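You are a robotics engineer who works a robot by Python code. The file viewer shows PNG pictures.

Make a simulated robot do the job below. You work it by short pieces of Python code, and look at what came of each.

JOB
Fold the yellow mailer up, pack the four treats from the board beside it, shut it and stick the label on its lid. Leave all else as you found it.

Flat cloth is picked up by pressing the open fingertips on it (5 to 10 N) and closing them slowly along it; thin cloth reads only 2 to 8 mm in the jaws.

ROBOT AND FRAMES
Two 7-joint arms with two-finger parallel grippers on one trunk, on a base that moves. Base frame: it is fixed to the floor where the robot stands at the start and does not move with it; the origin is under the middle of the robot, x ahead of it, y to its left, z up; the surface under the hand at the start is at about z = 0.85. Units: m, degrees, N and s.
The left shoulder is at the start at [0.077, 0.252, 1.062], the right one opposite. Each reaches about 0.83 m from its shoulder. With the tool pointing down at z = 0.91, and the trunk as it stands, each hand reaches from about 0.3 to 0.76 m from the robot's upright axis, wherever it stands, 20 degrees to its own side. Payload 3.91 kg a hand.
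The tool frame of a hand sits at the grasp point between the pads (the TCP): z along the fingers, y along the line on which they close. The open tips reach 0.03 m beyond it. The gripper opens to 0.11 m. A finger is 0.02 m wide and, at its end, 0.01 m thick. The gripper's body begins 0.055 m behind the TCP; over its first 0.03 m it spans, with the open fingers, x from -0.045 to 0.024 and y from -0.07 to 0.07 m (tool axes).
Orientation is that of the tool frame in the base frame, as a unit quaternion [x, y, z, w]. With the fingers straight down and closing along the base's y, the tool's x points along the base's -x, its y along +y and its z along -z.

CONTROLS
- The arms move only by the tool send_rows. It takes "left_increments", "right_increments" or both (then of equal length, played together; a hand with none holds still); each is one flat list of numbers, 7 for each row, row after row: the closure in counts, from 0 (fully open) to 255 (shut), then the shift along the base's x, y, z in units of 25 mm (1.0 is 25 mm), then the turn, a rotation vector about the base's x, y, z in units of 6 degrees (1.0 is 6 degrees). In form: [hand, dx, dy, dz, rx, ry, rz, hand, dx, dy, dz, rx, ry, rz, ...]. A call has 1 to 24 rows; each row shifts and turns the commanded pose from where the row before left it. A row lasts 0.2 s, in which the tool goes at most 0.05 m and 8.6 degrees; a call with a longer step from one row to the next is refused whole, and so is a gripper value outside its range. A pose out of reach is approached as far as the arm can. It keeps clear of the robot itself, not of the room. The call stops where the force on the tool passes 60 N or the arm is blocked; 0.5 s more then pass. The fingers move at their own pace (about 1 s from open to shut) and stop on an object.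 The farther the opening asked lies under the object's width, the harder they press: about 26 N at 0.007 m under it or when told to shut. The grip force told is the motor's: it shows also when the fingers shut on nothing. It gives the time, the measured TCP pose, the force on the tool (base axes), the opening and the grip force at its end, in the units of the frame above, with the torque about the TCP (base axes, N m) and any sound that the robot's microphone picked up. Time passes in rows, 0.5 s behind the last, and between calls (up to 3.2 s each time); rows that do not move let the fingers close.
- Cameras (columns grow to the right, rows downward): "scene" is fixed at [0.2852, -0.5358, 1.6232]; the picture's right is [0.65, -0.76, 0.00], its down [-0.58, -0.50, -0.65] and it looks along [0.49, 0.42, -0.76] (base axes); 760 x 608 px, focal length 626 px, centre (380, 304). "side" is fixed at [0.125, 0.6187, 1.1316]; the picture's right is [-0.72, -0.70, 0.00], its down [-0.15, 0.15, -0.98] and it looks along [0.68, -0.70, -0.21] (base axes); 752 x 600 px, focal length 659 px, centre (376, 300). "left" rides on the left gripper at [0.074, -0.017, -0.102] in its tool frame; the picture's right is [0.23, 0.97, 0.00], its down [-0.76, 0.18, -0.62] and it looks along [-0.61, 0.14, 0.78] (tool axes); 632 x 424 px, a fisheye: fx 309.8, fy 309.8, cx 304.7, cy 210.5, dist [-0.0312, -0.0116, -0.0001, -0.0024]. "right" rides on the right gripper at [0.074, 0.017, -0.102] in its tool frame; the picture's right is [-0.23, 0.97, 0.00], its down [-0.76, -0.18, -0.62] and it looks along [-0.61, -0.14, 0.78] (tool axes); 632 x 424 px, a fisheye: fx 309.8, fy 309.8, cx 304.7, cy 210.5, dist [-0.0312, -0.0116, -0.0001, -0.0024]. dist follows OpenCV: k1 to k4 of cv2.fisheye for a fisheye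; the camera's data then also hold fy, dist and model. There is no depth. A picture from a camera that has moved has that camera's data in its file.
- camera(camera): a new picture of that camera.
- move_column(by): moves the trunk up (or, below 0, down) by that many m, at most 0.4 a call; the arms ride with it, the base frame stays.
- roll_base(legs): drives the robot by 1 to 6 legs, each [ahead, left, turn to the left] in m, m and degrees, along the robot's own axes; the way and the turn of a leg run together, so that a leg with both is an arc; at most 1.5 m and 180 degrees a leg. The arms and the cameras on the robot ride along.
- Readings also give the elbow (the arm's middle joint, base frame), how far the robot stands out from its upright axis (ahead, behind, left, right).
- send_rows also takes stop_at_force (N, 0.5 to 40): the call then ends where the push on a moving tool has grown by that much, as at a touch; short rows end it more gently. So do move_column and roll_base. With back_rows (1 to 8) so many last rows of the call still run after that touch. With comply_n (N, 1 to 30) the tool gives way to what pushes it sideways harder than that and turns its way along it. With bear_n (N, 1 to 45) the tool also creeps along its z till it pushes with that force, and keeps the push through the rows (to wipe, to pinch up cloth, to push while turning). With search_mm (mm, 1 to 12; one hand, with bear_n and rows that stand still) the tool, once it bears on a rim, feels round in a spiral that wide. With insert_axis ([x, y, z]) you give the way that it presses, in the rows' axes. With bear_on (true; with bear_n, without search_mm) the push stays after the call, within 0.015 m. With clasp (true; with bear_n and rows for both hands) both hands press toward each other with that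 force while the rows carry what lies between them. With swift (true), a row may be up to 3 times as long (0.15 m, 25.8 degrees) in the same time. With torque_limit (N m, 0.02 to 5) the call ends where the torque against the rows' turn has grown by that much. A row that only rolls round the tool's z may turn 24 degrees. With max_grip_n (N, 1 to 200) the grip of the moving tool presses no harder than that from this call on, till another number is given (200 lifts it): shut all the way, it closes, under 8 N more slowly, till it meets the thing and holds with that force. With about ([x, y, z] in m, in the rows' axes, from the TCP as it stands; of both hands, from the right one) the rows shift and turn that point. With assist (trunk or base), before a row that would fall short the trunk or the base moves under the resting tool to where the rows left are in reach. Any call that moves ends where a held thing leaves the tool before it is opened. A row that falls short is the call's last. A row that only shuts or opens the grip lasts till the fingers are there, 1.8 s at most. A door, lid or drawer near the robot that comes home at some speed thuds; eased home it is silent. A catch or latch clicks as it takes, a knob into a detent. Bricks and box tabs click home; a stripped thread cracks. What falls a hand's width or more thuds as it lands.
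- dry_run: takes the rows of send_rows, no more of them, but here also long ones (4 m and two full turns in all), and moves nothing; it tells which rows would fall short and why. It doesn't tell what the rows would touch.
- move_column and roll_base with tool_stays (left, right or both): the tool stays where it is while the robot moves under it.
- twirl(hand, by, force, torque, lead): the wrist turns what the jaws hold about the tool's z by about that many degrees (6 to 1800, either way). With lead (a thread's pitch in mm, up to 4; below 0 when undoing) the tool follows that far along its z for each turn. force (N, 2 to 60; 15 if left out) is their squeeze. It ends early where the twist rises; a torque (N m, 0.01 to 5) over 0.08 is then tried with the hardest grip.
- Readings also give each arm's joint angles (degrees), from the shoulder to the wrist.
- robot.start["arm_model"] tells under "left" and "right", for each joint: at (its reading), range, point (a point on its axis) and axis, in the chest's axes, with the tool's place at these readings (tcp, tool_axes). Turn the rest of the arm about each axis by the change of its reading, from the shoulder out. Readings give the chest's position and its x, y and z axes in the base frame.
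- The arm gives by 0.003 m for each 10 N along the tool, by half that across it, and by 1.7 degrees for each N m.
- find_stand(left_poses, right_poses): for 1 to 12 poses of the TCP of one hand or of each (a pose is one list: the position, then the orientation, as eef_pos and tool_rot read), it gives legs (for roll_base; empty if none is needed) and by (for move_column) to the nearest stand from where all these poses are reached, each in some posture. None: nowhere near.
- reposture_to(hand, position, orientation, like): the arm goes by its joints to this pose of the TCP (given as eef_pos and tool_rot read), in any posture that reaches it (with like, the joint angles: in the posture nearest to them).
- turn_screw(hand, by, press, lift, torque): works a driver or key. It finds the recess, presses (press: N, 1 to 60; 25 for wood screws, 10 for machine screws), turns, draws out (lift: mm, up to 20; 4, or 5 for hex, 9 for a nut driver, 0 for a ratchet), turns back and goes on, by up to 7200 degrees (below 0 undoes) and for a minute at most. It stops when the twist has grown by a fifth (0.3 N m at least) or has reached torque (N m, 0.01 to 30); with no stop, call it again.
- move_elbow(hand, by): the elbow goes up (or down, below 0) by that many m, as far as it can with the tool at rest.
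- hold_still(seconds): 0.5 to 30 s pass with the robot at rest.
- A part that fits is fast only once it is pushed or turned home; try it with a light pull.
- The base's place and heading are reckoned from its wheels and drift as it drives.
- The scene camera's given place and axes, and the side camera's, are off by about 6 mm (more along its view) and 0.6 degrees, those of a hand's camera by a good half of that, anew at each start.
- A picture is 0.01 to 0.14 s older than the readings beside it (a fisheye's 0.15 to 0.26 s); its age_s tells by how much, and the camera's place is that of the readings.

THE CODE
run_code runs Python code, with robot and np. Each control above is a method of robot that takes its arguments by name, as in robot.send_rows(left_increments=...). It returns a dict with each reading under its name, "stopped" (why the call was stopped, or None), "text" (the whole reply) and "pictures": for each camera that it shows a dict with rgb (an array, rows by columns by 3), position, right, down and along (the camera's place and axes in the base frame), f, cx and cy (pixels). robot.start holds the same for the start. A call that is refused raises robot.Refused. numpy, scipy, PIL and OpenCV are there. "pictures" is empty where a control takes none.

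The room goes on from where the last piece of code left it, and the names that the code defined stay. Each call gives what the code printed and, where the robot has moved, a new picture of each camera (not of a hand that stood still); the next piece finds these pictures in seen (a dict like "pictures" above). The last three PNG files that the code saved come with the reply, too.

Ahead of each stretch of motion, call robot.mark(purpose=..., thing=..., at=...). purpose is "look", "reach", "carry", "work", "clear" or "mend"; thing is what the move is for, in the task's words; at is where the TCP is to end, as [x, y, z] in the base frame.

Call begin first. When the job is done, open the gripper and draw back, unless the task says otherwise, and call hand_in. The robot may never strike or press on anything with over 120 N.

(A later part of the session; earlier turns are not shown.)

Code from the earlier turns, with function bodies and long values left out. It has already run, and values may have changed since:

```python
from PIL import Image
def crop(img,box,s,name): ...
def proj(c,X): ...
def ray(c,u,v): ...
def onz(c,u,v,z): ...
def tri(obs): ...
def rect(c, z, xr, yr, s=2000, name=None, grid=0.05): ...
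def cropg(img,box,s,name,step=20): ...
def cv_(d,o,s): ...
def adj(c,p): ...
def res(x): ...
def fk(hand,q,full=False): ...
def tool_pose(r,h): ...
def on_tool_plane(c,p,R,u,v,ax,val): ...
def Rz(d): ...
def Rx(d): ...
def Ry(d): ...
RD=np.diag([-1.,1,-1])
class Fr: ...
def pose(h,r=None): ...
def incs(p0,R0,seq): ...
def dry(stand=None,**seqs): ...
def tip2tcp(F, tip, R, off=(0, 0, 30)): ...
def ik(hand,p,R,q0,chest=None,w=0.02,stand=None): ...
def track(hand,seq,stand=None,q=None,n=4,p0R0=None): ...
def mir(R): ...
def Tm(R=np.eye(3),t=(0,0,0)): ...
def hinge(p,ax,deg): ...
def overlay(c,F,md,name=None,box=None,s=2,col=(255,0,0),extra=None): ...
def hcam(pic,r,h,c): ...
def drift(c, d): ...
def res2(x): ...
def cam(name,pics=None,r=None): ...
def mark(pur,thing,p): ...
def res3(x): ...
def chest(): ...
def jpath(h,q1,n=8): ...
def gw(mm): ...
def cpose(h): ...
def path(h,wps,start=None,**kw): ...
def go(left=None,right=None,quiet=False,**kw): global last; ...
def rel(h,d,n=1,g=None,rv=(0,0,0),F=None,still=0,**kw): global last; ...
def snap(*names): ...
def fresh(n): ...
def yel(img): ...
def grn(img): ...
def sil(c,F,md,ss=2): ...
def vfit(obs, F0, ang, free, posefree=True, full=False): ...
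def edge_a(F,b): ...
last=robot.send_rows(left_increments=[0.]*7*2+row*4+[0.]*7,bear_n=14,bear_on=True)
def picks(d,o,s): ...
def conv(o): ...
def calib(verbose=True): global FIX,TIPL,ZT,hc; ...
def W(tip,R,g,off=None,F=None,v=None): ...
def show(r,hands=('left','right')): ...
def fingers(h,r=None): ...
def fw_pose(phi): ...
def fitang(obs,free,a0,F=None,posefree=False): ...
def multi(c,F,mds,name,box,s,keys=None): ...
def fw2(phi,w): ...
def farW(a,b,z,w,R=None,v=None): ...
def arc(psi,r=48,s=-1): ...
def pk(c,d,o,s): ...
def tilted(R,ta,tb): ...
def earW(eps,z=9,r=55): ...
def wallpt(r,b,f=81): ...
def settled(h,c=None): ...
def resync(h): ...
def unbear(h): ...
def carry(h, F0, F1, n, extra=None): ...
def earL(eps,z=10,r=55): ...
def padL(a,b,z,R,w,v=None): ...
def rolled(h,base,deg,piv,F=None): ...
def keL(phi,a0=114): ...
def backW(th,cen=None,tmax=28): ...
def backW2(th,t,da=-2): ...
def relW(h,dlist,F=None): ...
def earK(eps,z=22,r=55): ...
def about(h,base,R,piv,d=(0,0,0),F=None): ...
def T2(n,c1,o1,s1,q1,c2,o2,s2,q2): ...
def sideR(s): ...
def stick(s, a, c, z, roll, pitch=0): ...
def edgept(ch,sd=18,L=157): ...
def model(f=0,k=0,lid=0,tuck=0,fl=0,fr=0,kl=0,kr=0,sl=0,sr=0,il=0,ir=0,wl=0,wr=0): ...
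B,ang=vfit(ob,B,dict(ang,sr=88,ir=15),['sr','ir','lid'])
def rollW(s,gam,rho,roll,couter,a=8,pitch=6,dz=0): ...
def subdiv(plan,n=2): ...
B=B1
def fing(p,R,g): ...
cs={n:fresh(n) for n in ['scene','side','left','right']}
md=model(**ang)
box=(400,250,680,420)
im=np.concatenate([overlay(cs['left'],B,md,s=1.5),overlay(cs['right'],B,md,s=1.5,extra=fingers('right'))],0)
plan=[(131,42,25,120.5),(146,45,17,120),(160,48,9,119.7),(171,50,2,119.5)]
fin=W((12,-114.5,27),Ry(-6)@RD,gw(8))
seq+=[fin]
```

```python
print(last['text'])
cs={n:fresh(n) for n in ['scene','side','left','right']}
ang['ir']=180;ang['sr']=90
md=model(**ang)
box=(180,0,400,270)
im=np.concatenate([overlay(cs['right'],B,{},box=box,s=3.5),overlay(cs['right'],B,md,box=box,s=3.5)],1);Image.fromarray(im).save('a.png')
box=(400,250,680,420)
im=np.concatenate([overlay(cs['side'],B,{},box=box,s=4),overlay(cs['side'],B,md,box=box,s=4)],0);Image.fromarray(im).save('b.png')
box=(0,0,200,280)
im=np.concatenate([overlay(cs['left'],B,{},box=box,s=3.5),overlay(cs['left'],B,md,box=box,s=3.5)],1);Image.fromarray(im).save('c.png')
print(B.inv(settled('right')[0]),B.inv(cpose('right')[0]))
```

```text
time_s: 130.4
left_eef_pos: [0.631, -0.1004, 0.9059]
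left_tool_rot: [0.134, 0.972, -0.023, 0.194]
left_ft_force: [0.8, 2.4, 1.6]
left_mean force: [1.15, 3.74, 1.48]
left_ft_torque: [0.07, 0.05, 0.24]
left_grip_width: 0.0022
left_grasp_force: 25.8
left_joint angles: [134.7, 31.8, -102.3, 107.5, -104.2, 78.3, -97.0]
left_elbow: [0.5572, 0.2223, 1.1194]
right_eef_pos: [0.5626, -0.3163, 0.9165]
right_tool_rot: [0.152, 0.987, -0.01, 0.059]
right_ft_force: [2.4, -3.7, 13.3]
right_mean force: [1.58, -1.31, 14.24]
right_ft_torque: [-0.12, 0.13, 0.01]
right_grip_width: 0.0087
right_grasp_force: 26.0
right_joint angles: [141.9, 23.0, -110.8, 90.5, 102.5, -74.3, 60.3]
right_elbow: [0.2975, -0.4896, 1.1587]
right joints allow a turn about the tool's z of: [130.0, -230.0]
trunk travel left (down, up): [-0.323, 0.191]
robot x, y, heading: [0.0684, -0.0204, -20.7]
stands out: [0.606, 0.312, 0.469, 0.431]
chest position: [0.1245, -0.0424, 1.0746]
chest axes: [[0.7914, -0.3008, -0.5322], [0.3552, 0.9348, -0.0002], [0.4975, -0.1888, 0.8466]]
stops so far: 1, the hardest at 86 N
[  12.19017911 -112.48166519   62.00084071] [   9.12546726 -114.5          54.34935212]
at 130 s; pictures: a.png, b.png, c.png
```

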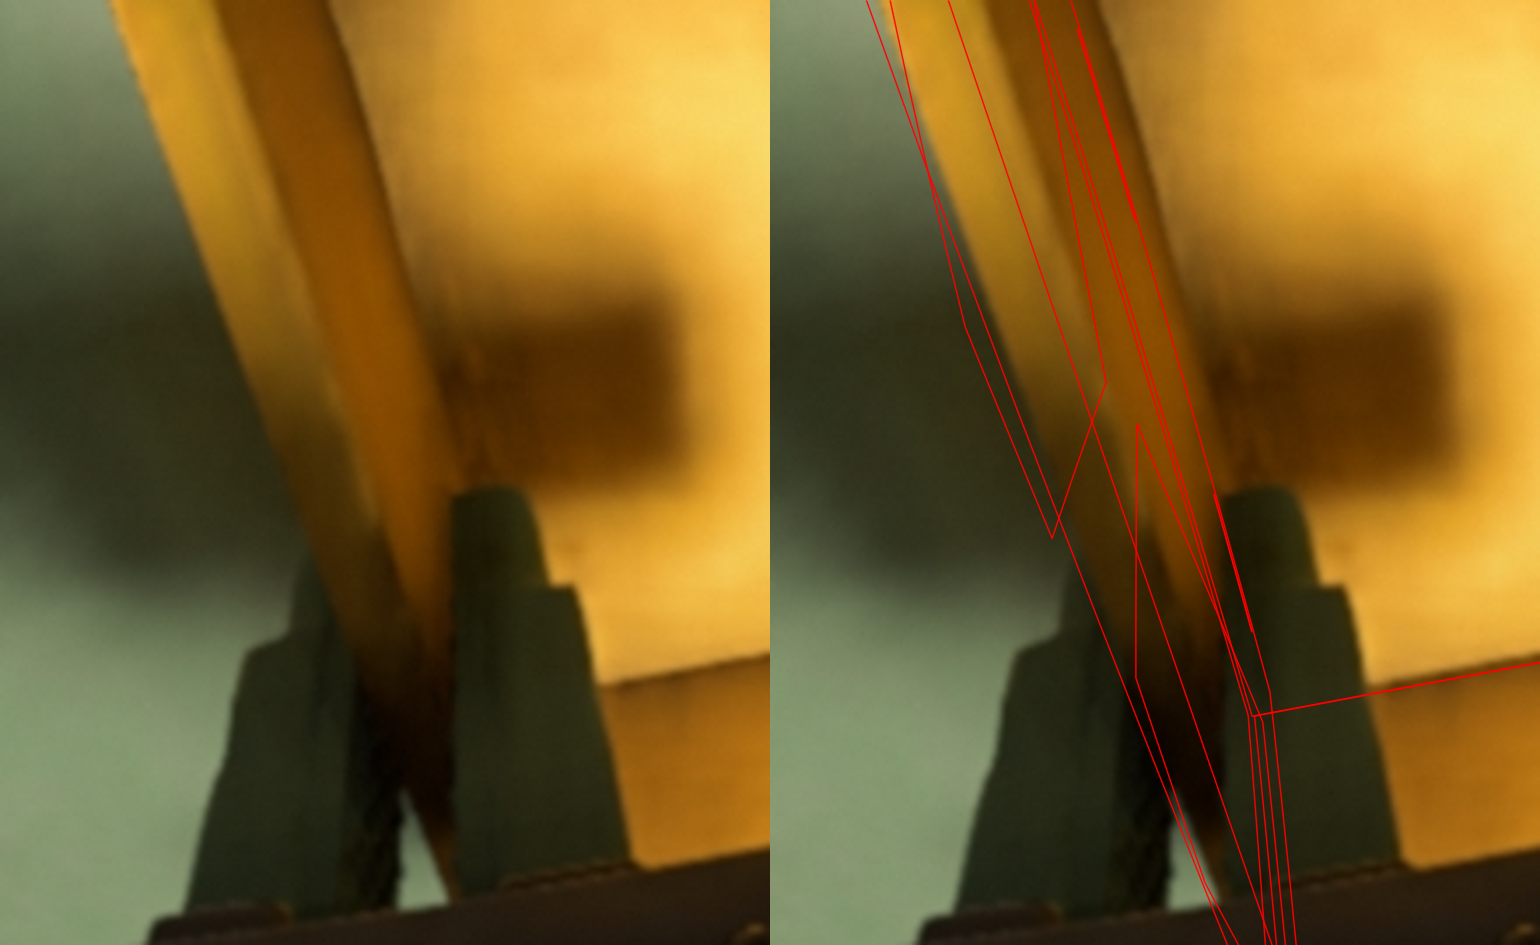

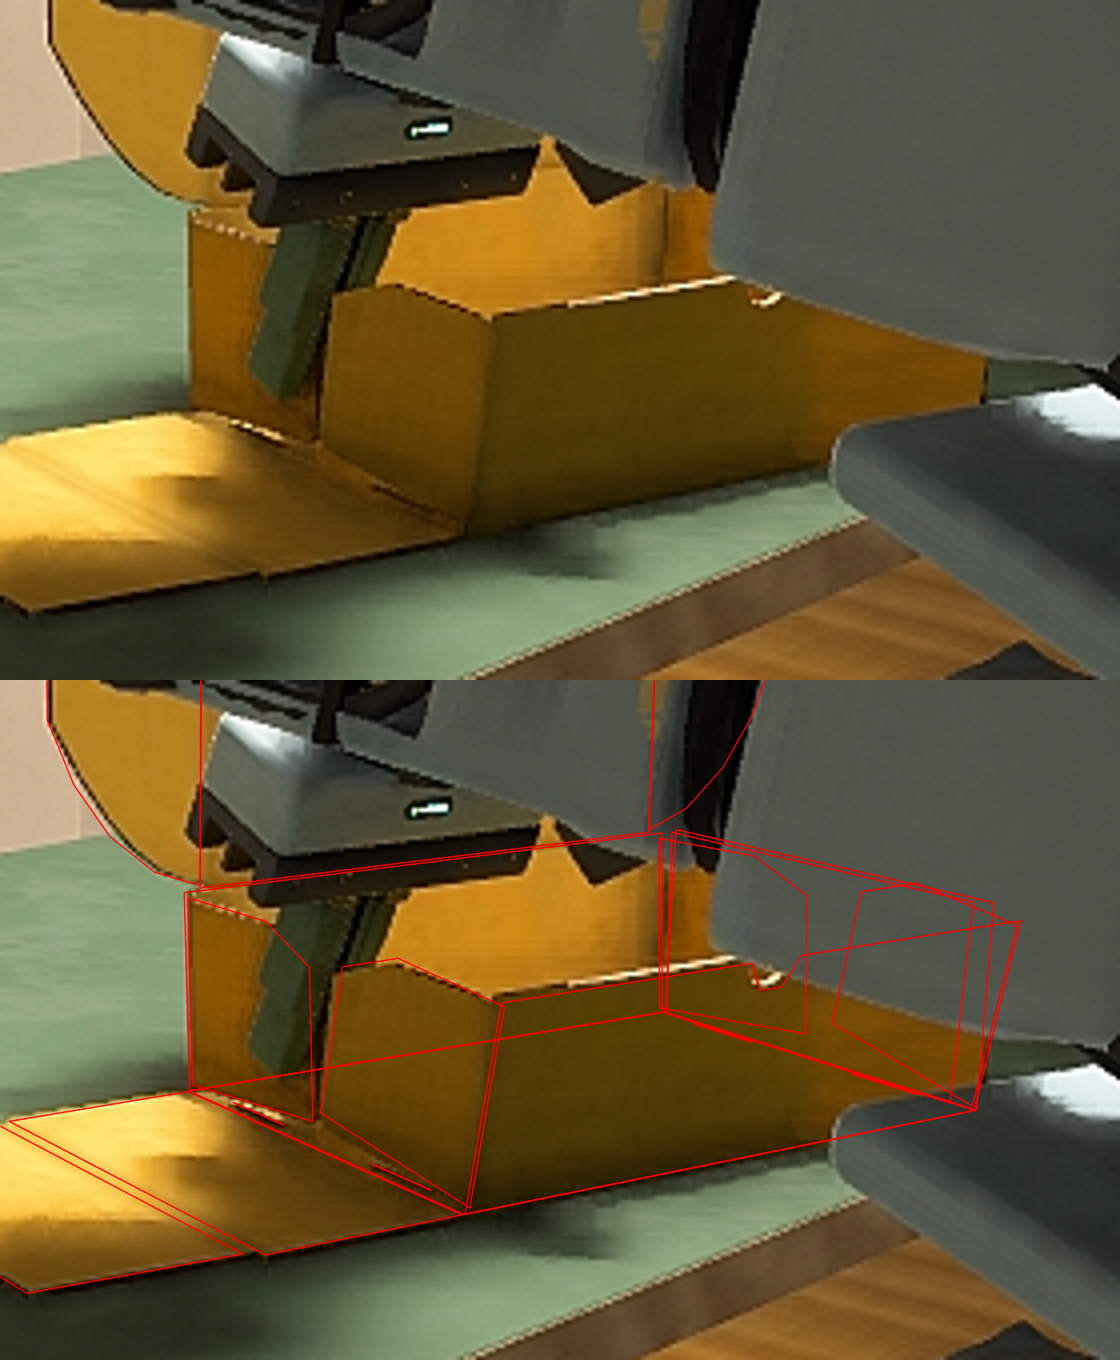

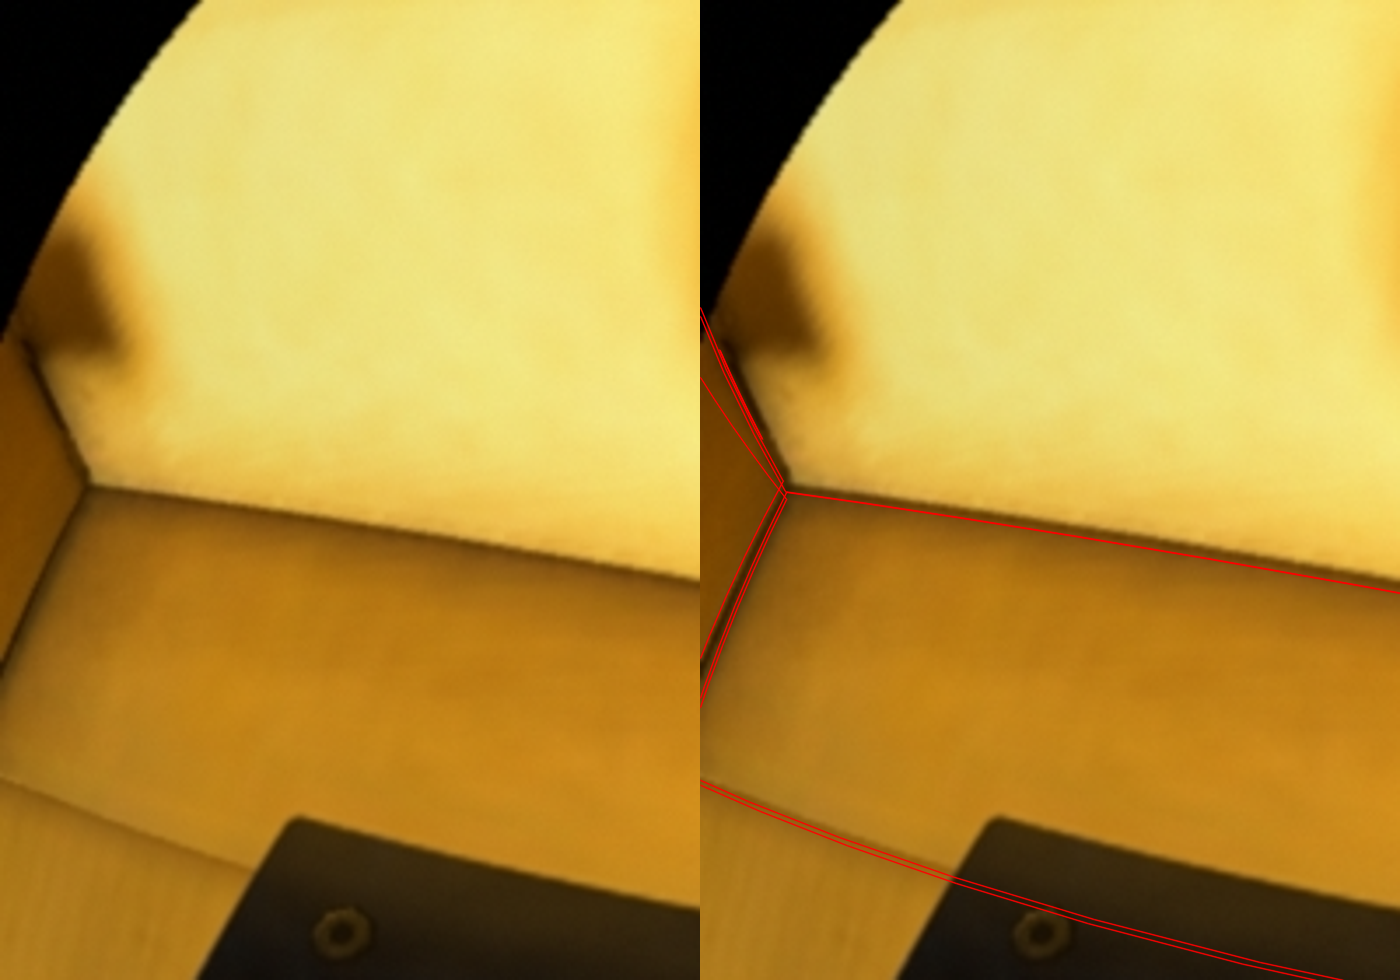

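```python
Rw=Ry(-6)@RD
s1=W((13,-113.8,33),Rw,gw(14));s2=W((13,-114,9),Rw,gw(14))
mark('work','yellow mailer: right inner wall tabs',s2[0])
go(right=[s1]+path('right',[s2],start=s1[:2],v=0.012),stop_at_force=25)
if not last['stopped']:
    go(right=[(s2[0],s2[1],255)]*2)
```

```text
t 132.4 stopped None
left tcp [ 11.5 112.2  51.3] tip [ 22.  112.6  25.9] z [ 0.38  0.02 -0.92] F [-0.5  1.8  0.9] T [-0.03  0.1   0.11] w 0.0021 g 26.3 q [ 135   32 -102  107 -104   78  -97] el [0.56 0.22 1.12]
right tcp [  12.9 -111.9   38.3] tip [  15.9 -112.    11. ] z [ 0.11 -0.   -0.99] F [-0.  -0.9  2.2] T [-0.03  0.01 -0.06] w 0.0138 g 2.5 q [ 140   23 -112   90  101  -73   61] el [ 0.3  -0.49  1.15]
  > stops so far: 1, the hardest at 86 N
t 133.2 stopped None
left tcp [ 11.6 112.7  51.2] tip [ 22.1 113.2  25.8] z [ 0.38  0.02 -0.92] F [-0.3  3.7  0.4] T [0.06 0.14 0.23] w 0.0022 g 25.8 q [ 135   32 -102  107 -104   78  -97] el [0.56 0.22 1.12]
right tcp [  11.4 -113.    39.1] tip [  14.5 -113.1   11.8] z [ 0.11 -0.   -0.99] F [ 0.7 -3.   1.2] T [-0.14 -0.03 -0.13] w 0.0086 g 26.1 q [ 140   23 -112   91  100  -73   61] el [ 0.3  -0.49  1.15]
  > stops so far: 1, the hardest at 86 N
at 133 s; pictures: scene, right, side
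```

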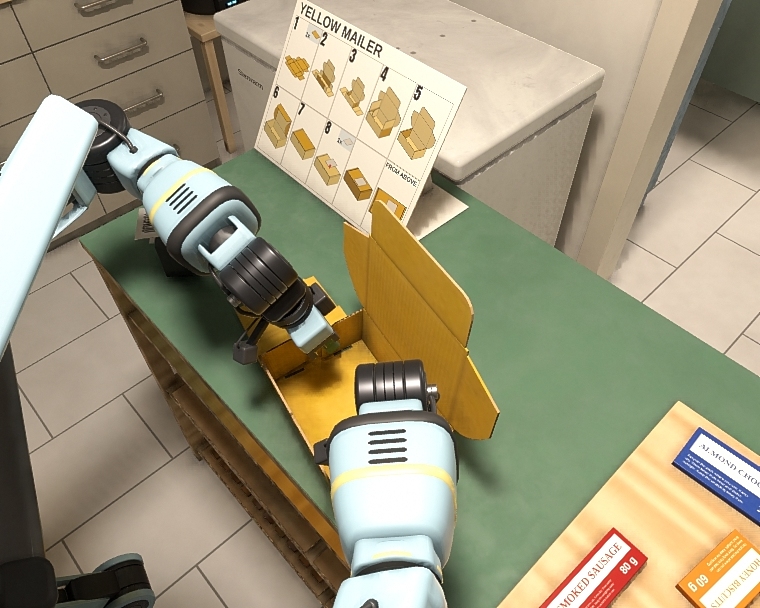

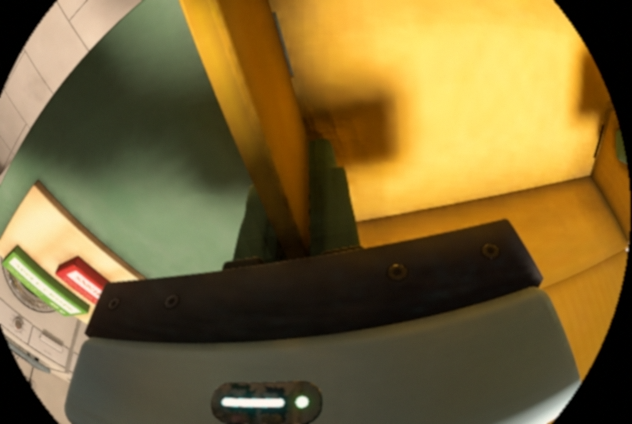

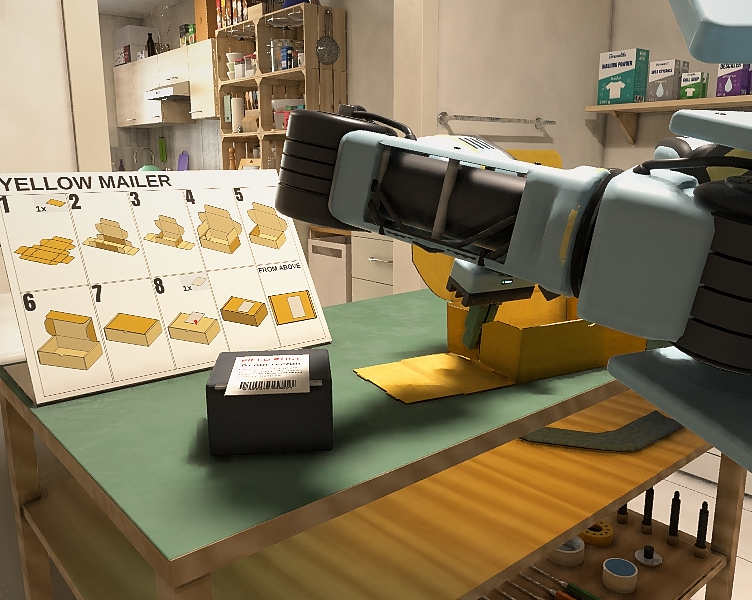

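```python
cs={n:fresh(n) for n in ['scene','side','left','right']}
box=(170,0,370,200)
im=np.concatenate([overlay(cs['right'],B,{},box=box,s=4),overlay(cs['right'],B,md,box=box,s=4)],1);Image.fromarray(im).save('a.png')
im=cs['right']['rgb'][0:130,240:340].astype(float);im=np.clip((im/255)**0.6*255,0,255).astype(np.uint8)
Image.fromarray(im).resize((800,1040),Image.BICUBIC).save('b.png')
im=cs['left']['rgb'][60:220,0:100].astype(float);im=np.clip((im/255)**0.7*255,0,255).astype(np.uint8)
Image.fromarray(im).resize((700,1120),Image.BICUBIC).save('c.png')
print(B.inv(settled('right')[0]),B.inv(cpose('right')[0]))
```

```text
[  12.16423638 -114.61045658   38.50290998] [  10.12546726 -114.           36.34935212]
at 133 s; pictures: a.png, b.png, c.png
```

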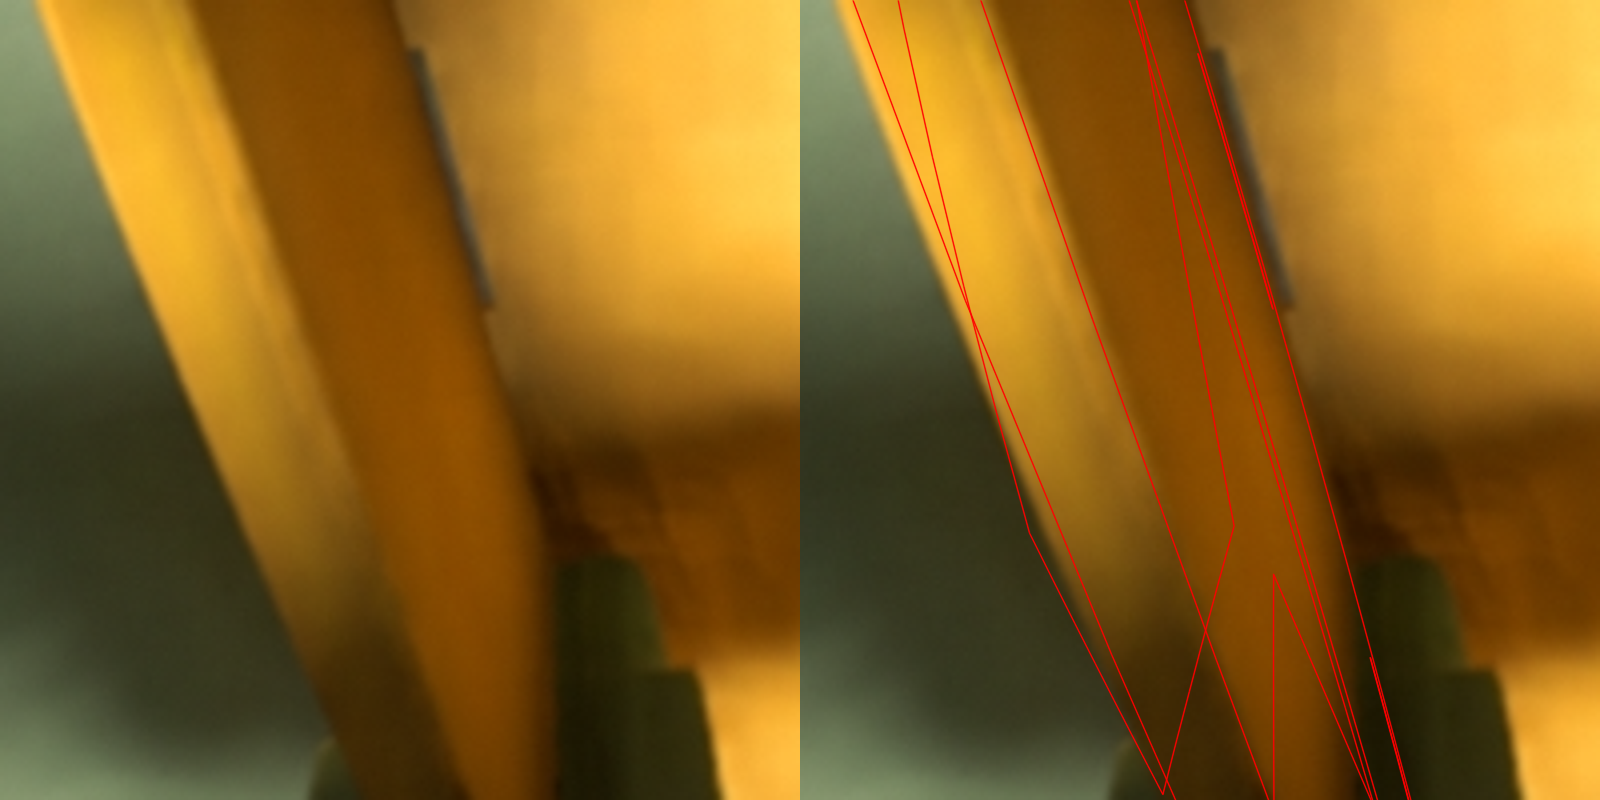

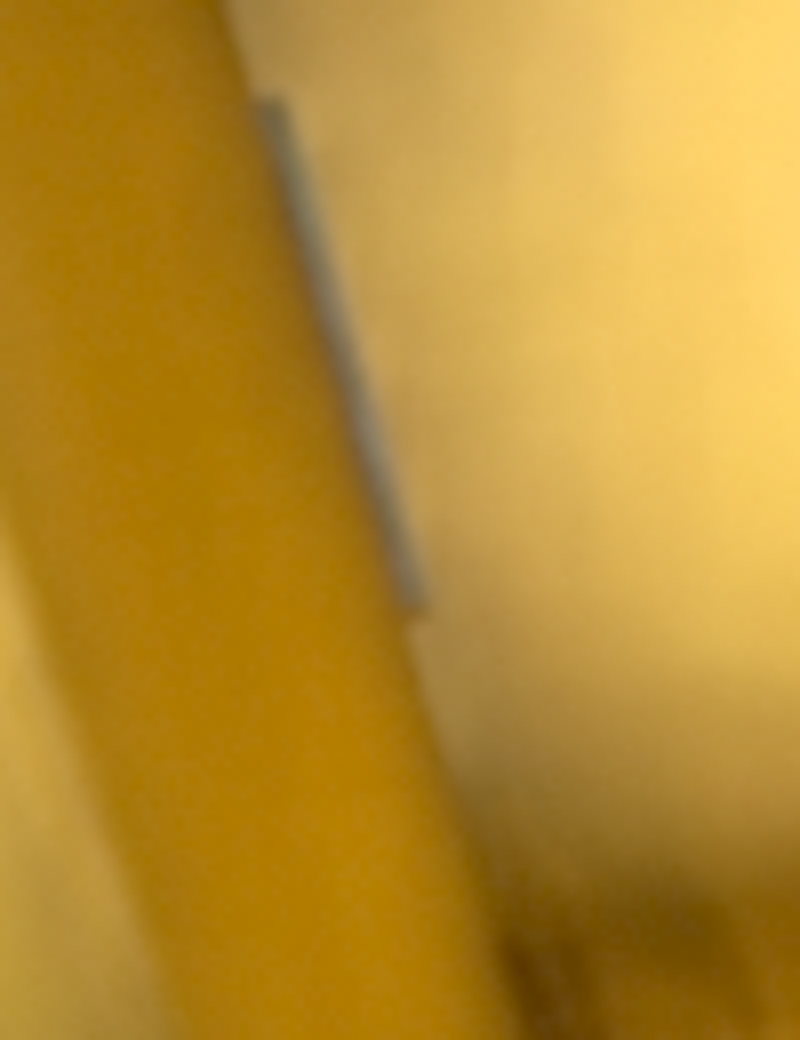

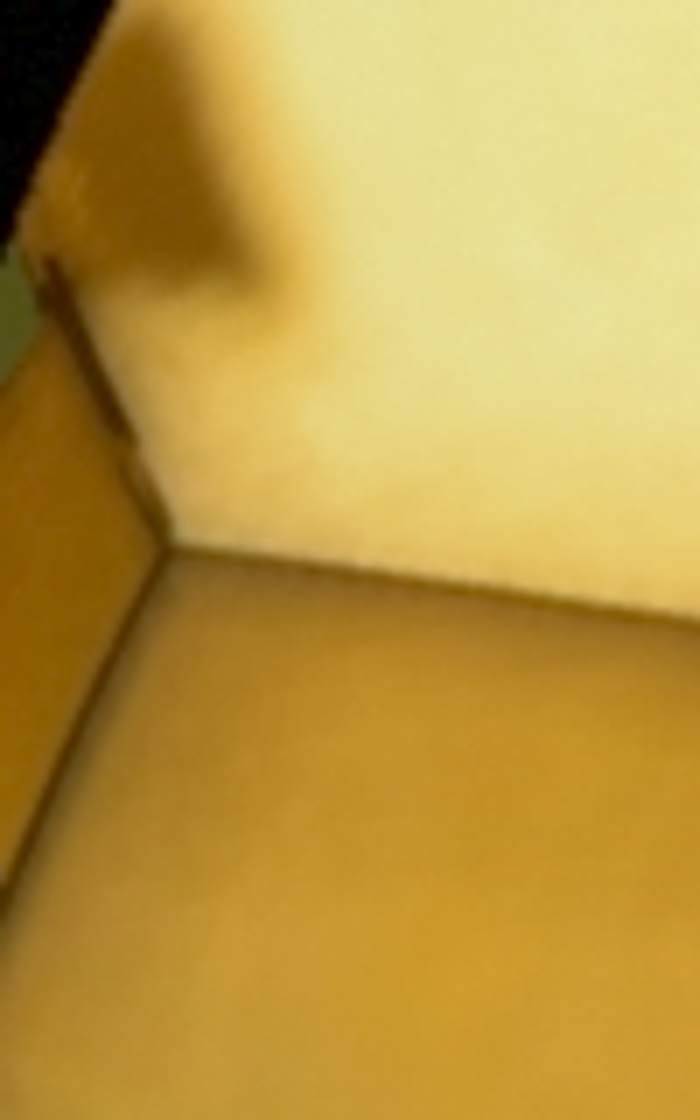

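```python
Rp=Ry(-24)@RD
s1=W((14,-114.5,12),Rw,gw(13));s2=W((48,-114.8,21),Rp,gw(13))
seq=[s1]+path('right',[s2],start=s1[:2],v=0.012,w=5)
seq+=[(s2[0],s2[1],gw(6))]
print(len(seq),dry(right=seq))
s3=W((48,-114.8,0),Rp,gw(6))
mark('work','yellow mailer: press right inner wall top down',W((48,-114.8,12),Rp,0)[0])
go(right=seq)
if not last['stopped']:
    rel('right',(0,0,-21),n=7,stop_at_force=24)
```

```text
7 every row is in reach
t 136.1 stopped None
left tcp [ 13.9 115.8  51.9] tip [ 24.6 116.3  26.6] z [ 0.39  0.02 -0.92] F [ 3.   6.7 -0.3] T [-0.19 -0.12  0.45] w 0.0026 g 25.5 q [ 135   32 -102  108 -104   78  -97] el [0.56 0.23 1.12]
right tcp [  37.4 -114.9   46.4] tip [  48.6 -114.5   21.3] z [ 0.41  0.02 -0.91] F [-3.8 -6.8 -0.8] T [0.22 0.11 0.37] w 0.0102 g 13.9 q [ 144   25 -116   99   84  -62   72] el [ 0.29 -0.5   1.16]
  > stops so far: 1, the hardest at 86 N
t 138.4 stopped stopped in row 7 (right hand): the force on the tool changed by as much as was asked; the commanded pose now lies on the row's line, as far along as the tool got
right tcp [  37.5 -115.3   38.2] tip [  48.9 -114.5   13.2] z [ 0.41  0.03 -0.91] F [-2.6 -2.9 -0.5] T [ 0.22 -0.11  0.38] w 0.0103 g 13.9 q [ 143   25 -115   99   82  -61   73] el [ 0.29 -0.5   1.15]
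  > stops so far: 1, the hardest at 86 N
  > stopped in row 7 (right hand): the force on the tool changed by as much as was asked; the commanded pose now lies on the row's line, as far along as the tool got
at 138 s; pictures: scene, right, left, side
```

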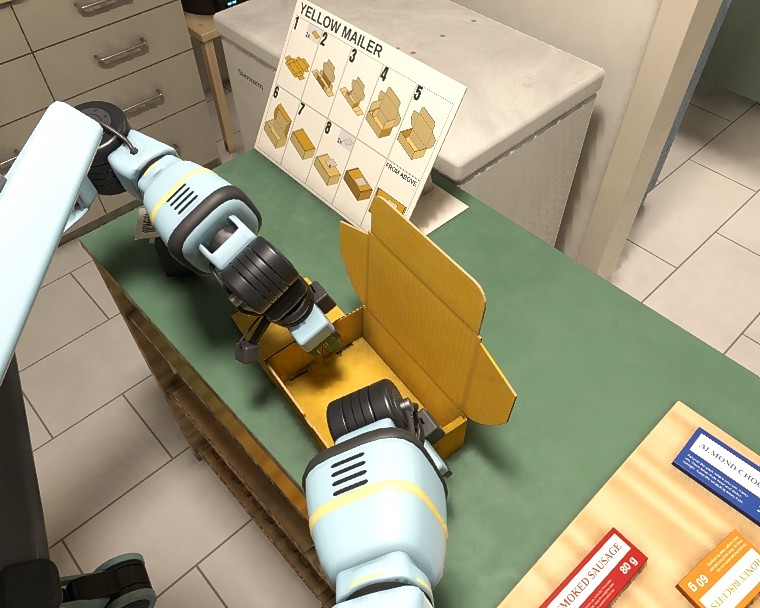

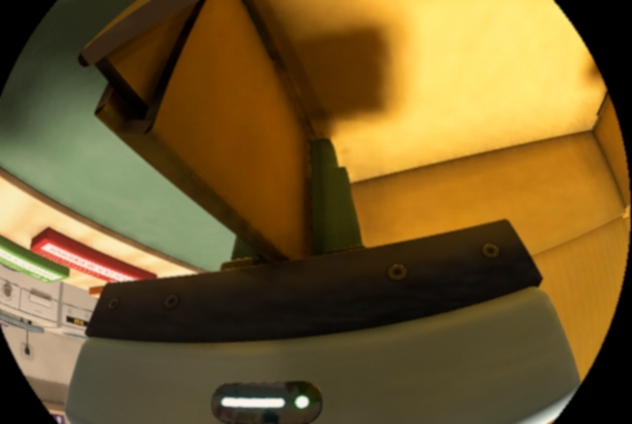

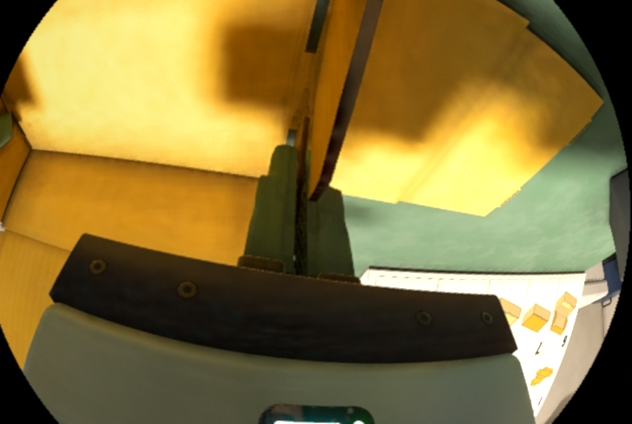

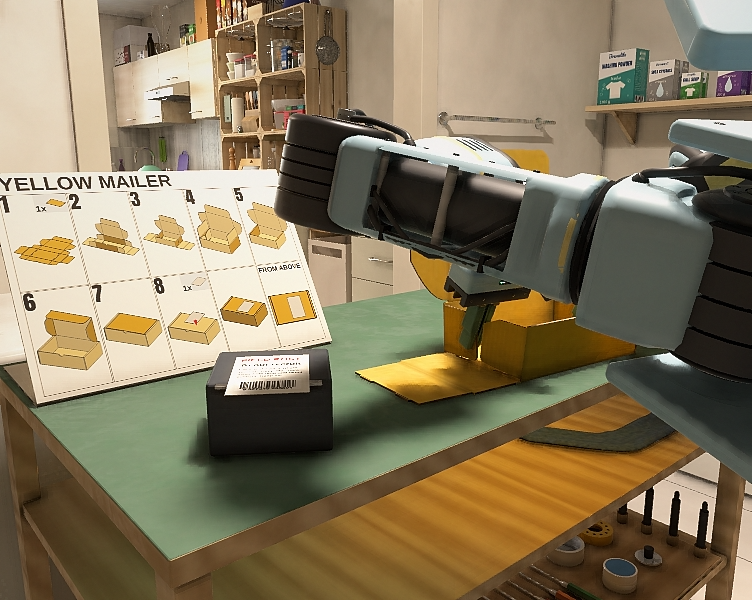

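```python
print(last['text'][-300:])
cs={n:fresh(n) for n in ['scene','side','left','right']}
box=(220,190,540,490)
crop(cs['scene']['rgb'],box,3.5,'a.png')
im=cs['right']['rgb'].astype(float);im=np.clip((im/255)**0.7*255,0,255).astype(np.uint8)
crop(im,(60,0,400,290),4,'b.png')
crop(cs['left']['rgb'],(0,0,632,300),2.4,'c.png')
print(B.inv(settled('right')[0]),B.inv(settled('left')[0]))
```

```text
14, 1.0684]
chest axes: [[0.7884, -0.2994, -0.5373], [0.355, 0.9349, 0.0], [0.5023, -0.1908, 0.8434]]
stops so far: 1, the hardest at 86 N
stopped in row 7 (right hand): the force on the tool changed by as much as was asked; the commanded pose now lies on the row's line, as far along as the tool got
[  39.86004449 -114.90556133   38.18460209] [ 16.07366021 115.91636608  51.74599204]
at 138 s; pictures: a.png, b.png, c.png
```

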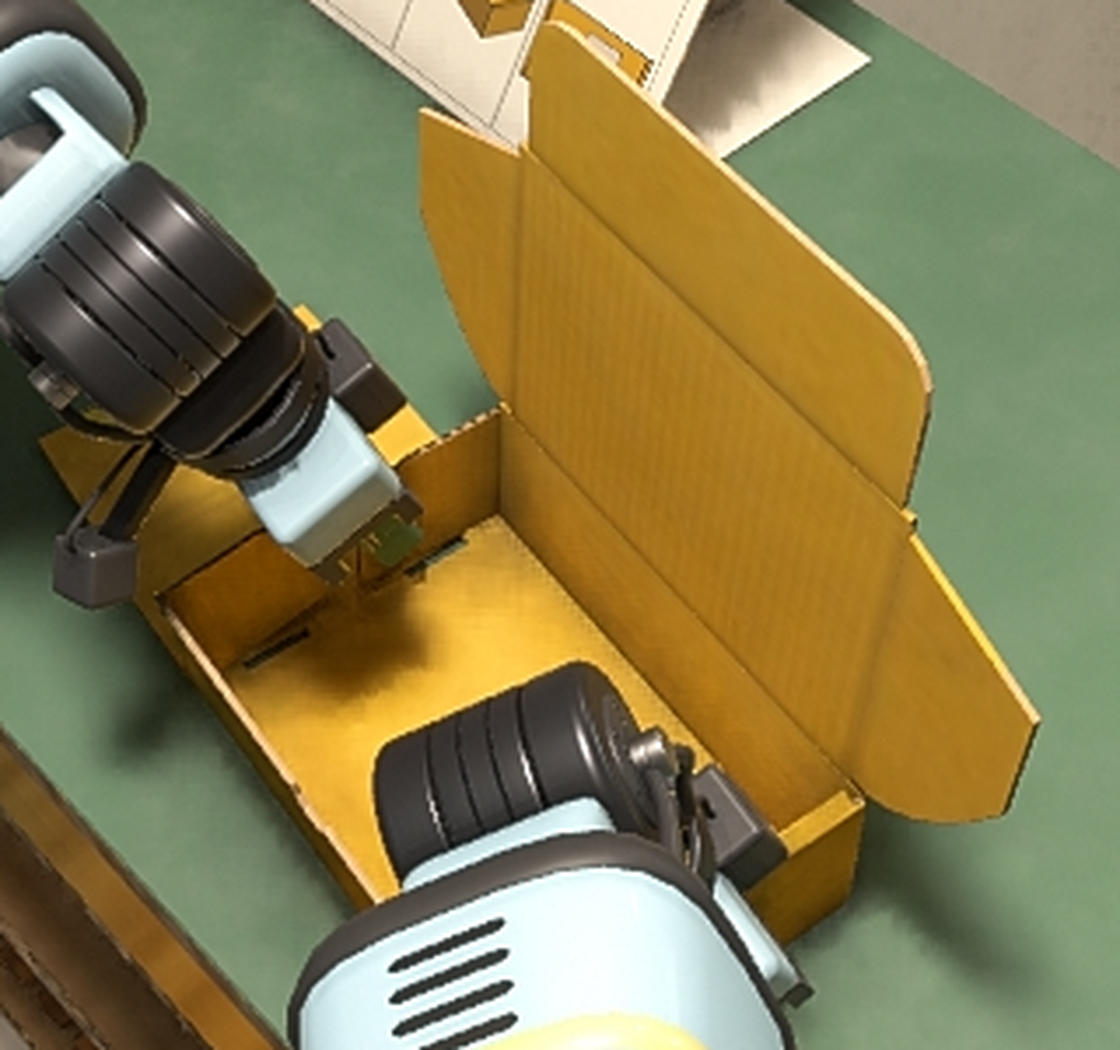

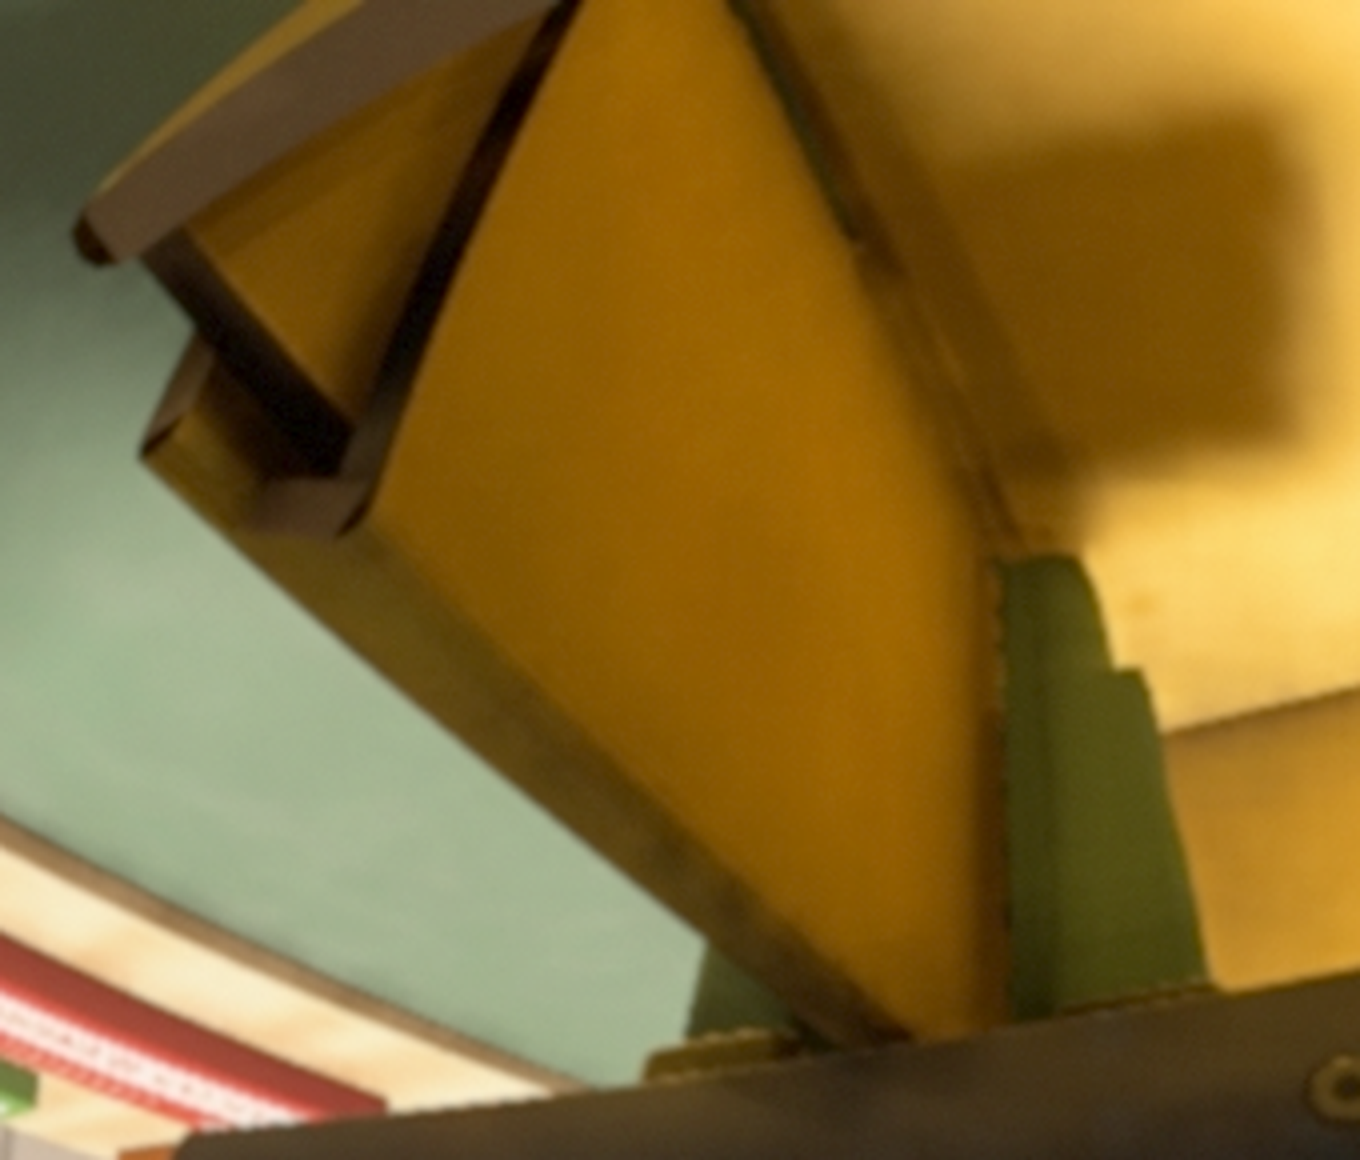

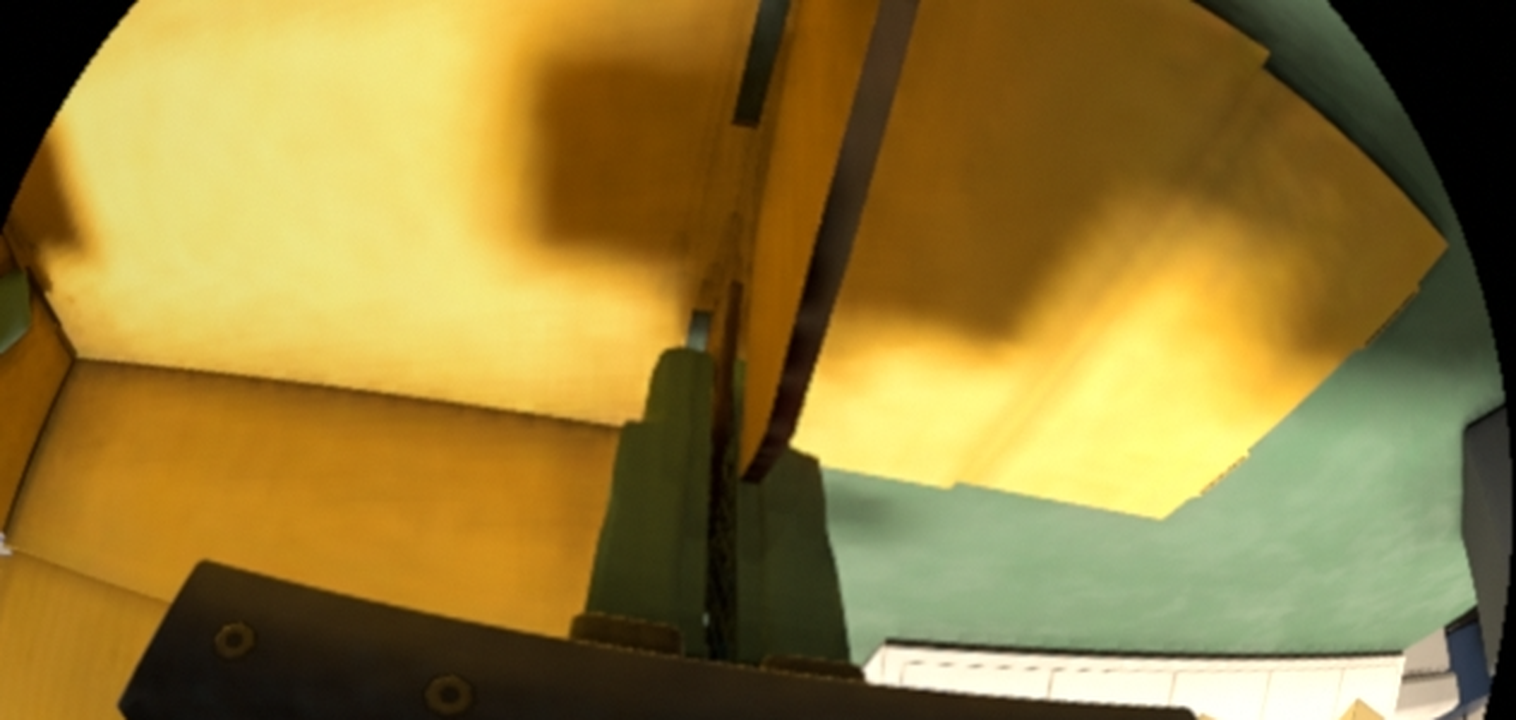

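```python
print(last['text']);print([k for k in last if k!='pictures'])
obs=pk(cs['scene'],[('sideR',3,850,897),('sideR',2,862,800),('innerL',2,303,305),('innerL',1,39,440),('base',2,498,515),('back',2,500,408),('wingL',5,424,110),('wingR',5,1038,720),('slotL0',0,245,667),('slotL0',1,308,633),('slotL1',0,406,574),('slotL1',1,466,537),('front',6,160,598)],(220,190),3.5)
obs+=pk(cs['left'],[('innerL',2,1163,520),('innerL',1,1447,243),('sideL',2,952,488),('sideL',1,1270,52),('slotL0',1,744,125),('slotL1',0,700,312)],(0,0),2.4)
B1,a1=vfit(obs,B,ang,['f','k','lid','sr'])
md=model(**a1)
overlay(cs['scene'],B1,md,'a.png',box=box,s=3.5)
im=np.concatenate([overlay(cs['left'],B1,md,s=1.5),overlay(cs['right'],B1,md,s=1.5)],0);Image.fromarray(im).save('c.png')
print(B1.inv(fingers('right')).round(1)); print(B1.inv(fingers('left')).round(1))
```

```text
time_s: 138.4
left_eef_pos: [0.6346, -0.1, 0.9048]
left_tool_rot: [0.125, 0.972, -0.023, 0.197]
left_ft_force: [2.6, 3.2, 1.3]
left_ft_torque: [0.01, 0.02, 0.24]
left_grip_width: 0.0021
left_grasp_force: 25.6
left_joint angles: [135.4, 32.0, -102.0, 107.2, -104.0, 78.8, -96.5]
left_elbow: [0.5557, 0.2244, 1.118]
right_eef_pos: [0.587, -0.3261, 0.8911]
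right_tool_rot: [0.139, 0.967, -0.02, 0.211]
right_ft_force: [-3.4, -2.0, -0.5]
right_ft_torque: [0.18, -0.17, 0.38]
right_grip_width: 0.0103
right_grasp_force: 13.9
right_joint angles: [142.6, 25.3, -115.4, 99.2, 81.9, -61.1, 72.7]
right_elbow: [0.2882, -0.5016, 1.1545]
right joints allow a turn about the tool's z of: [100.0, -240.0]
trunk travel left (down, up): [-0.321, 0.194]
robot x, y, heading: [0.0683, -0.0203, -20.7]
stands out: [0.616, 0.312, 0.47, 0.443]
chest position: [0.1249, -0.0414, 1.0684]
chest axes: [[0.7884, -0.2994, -0.5373], [0.355, 0.9349, 0.0], [0.5023, -0.1908, 0.8434]]
stops so far: 1, the hardest at 86 N
stopped in row 7 (right hand): the force on the tool changed by as much as was asked; the commanded pose now lies on the row's line, as far along as the tool got
['stopped', 'text', 'time_s', 'left_eef_pos', 'left_tool_rot', 'left_ft_force', 'left_ft_torque', 'left_grip_width', 'left_grasp_force', 'left_joint angles', 'left_elbow', 'right_eef_pos', 'right_tool_rot', 'right_ft_force', 'right_ft_torque', 'right_grip_width', 'right_grasp_force', 'right_joint angles', 'right_elbow', "right joints allow a turn about the tool's z of", 'trunk travel left (down, up)', 'robot x, y, heading', 'stands out', 'chest position', 'chest axes', 'stops so far', 'stopped in row 7 (right hand)']
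pose [ 0.5985 -0.2098  0.8529] -12.62 {'f': 85.2, 'fl': 86.0, 'fr': 85.0, 'k': 89.7, 'kl': 90.0, 'kr': 86.0, 'lid': -4.1, 'sr': 89.4, 'ir': 180.0} res [-2.4  0.2 -0.3  0.2  0.9  0.4  0.6  0.4  1.3 -1.5 -0.4 -1.2  0.2 -0.4
  0.1  0.9  0.6 -0.7  0.6 -1.2  0.7 -0.4  0.4  0.5 -0.6 -1.8  0.3 -1.8
  1.1 -0.3 -0.9 -1.4 -0.9 -1.4  0.2  0.4  1.3  0.2]
[[  35.1 -110.6   17.4]
 [  35.5 -102.7   17.6]
 [  16.9 -109.4    9.1]
 [  17.4 -101.4    9.3]
 [  34.3 -122.9   17.2]
 [  33.8 -130.9   17. ]
 [  16.1 -121.7    8.9]
 [  15.7 -129.6    8.7]]
[[ 31.2 116.5  30.4]
 [ 31.5 124.5  30.5]
 [ 12.8 117.2  22.7]
 [ 13.1 125.2  22.7]
 [ 31.1 112.4  30.4]
 [ 30.8 104.4  30.4]
 [ 12.7 113.1  22.7]
 [ 12.4 105.1  22.6]]
at 138 s; pictures: a.png, c.png
```

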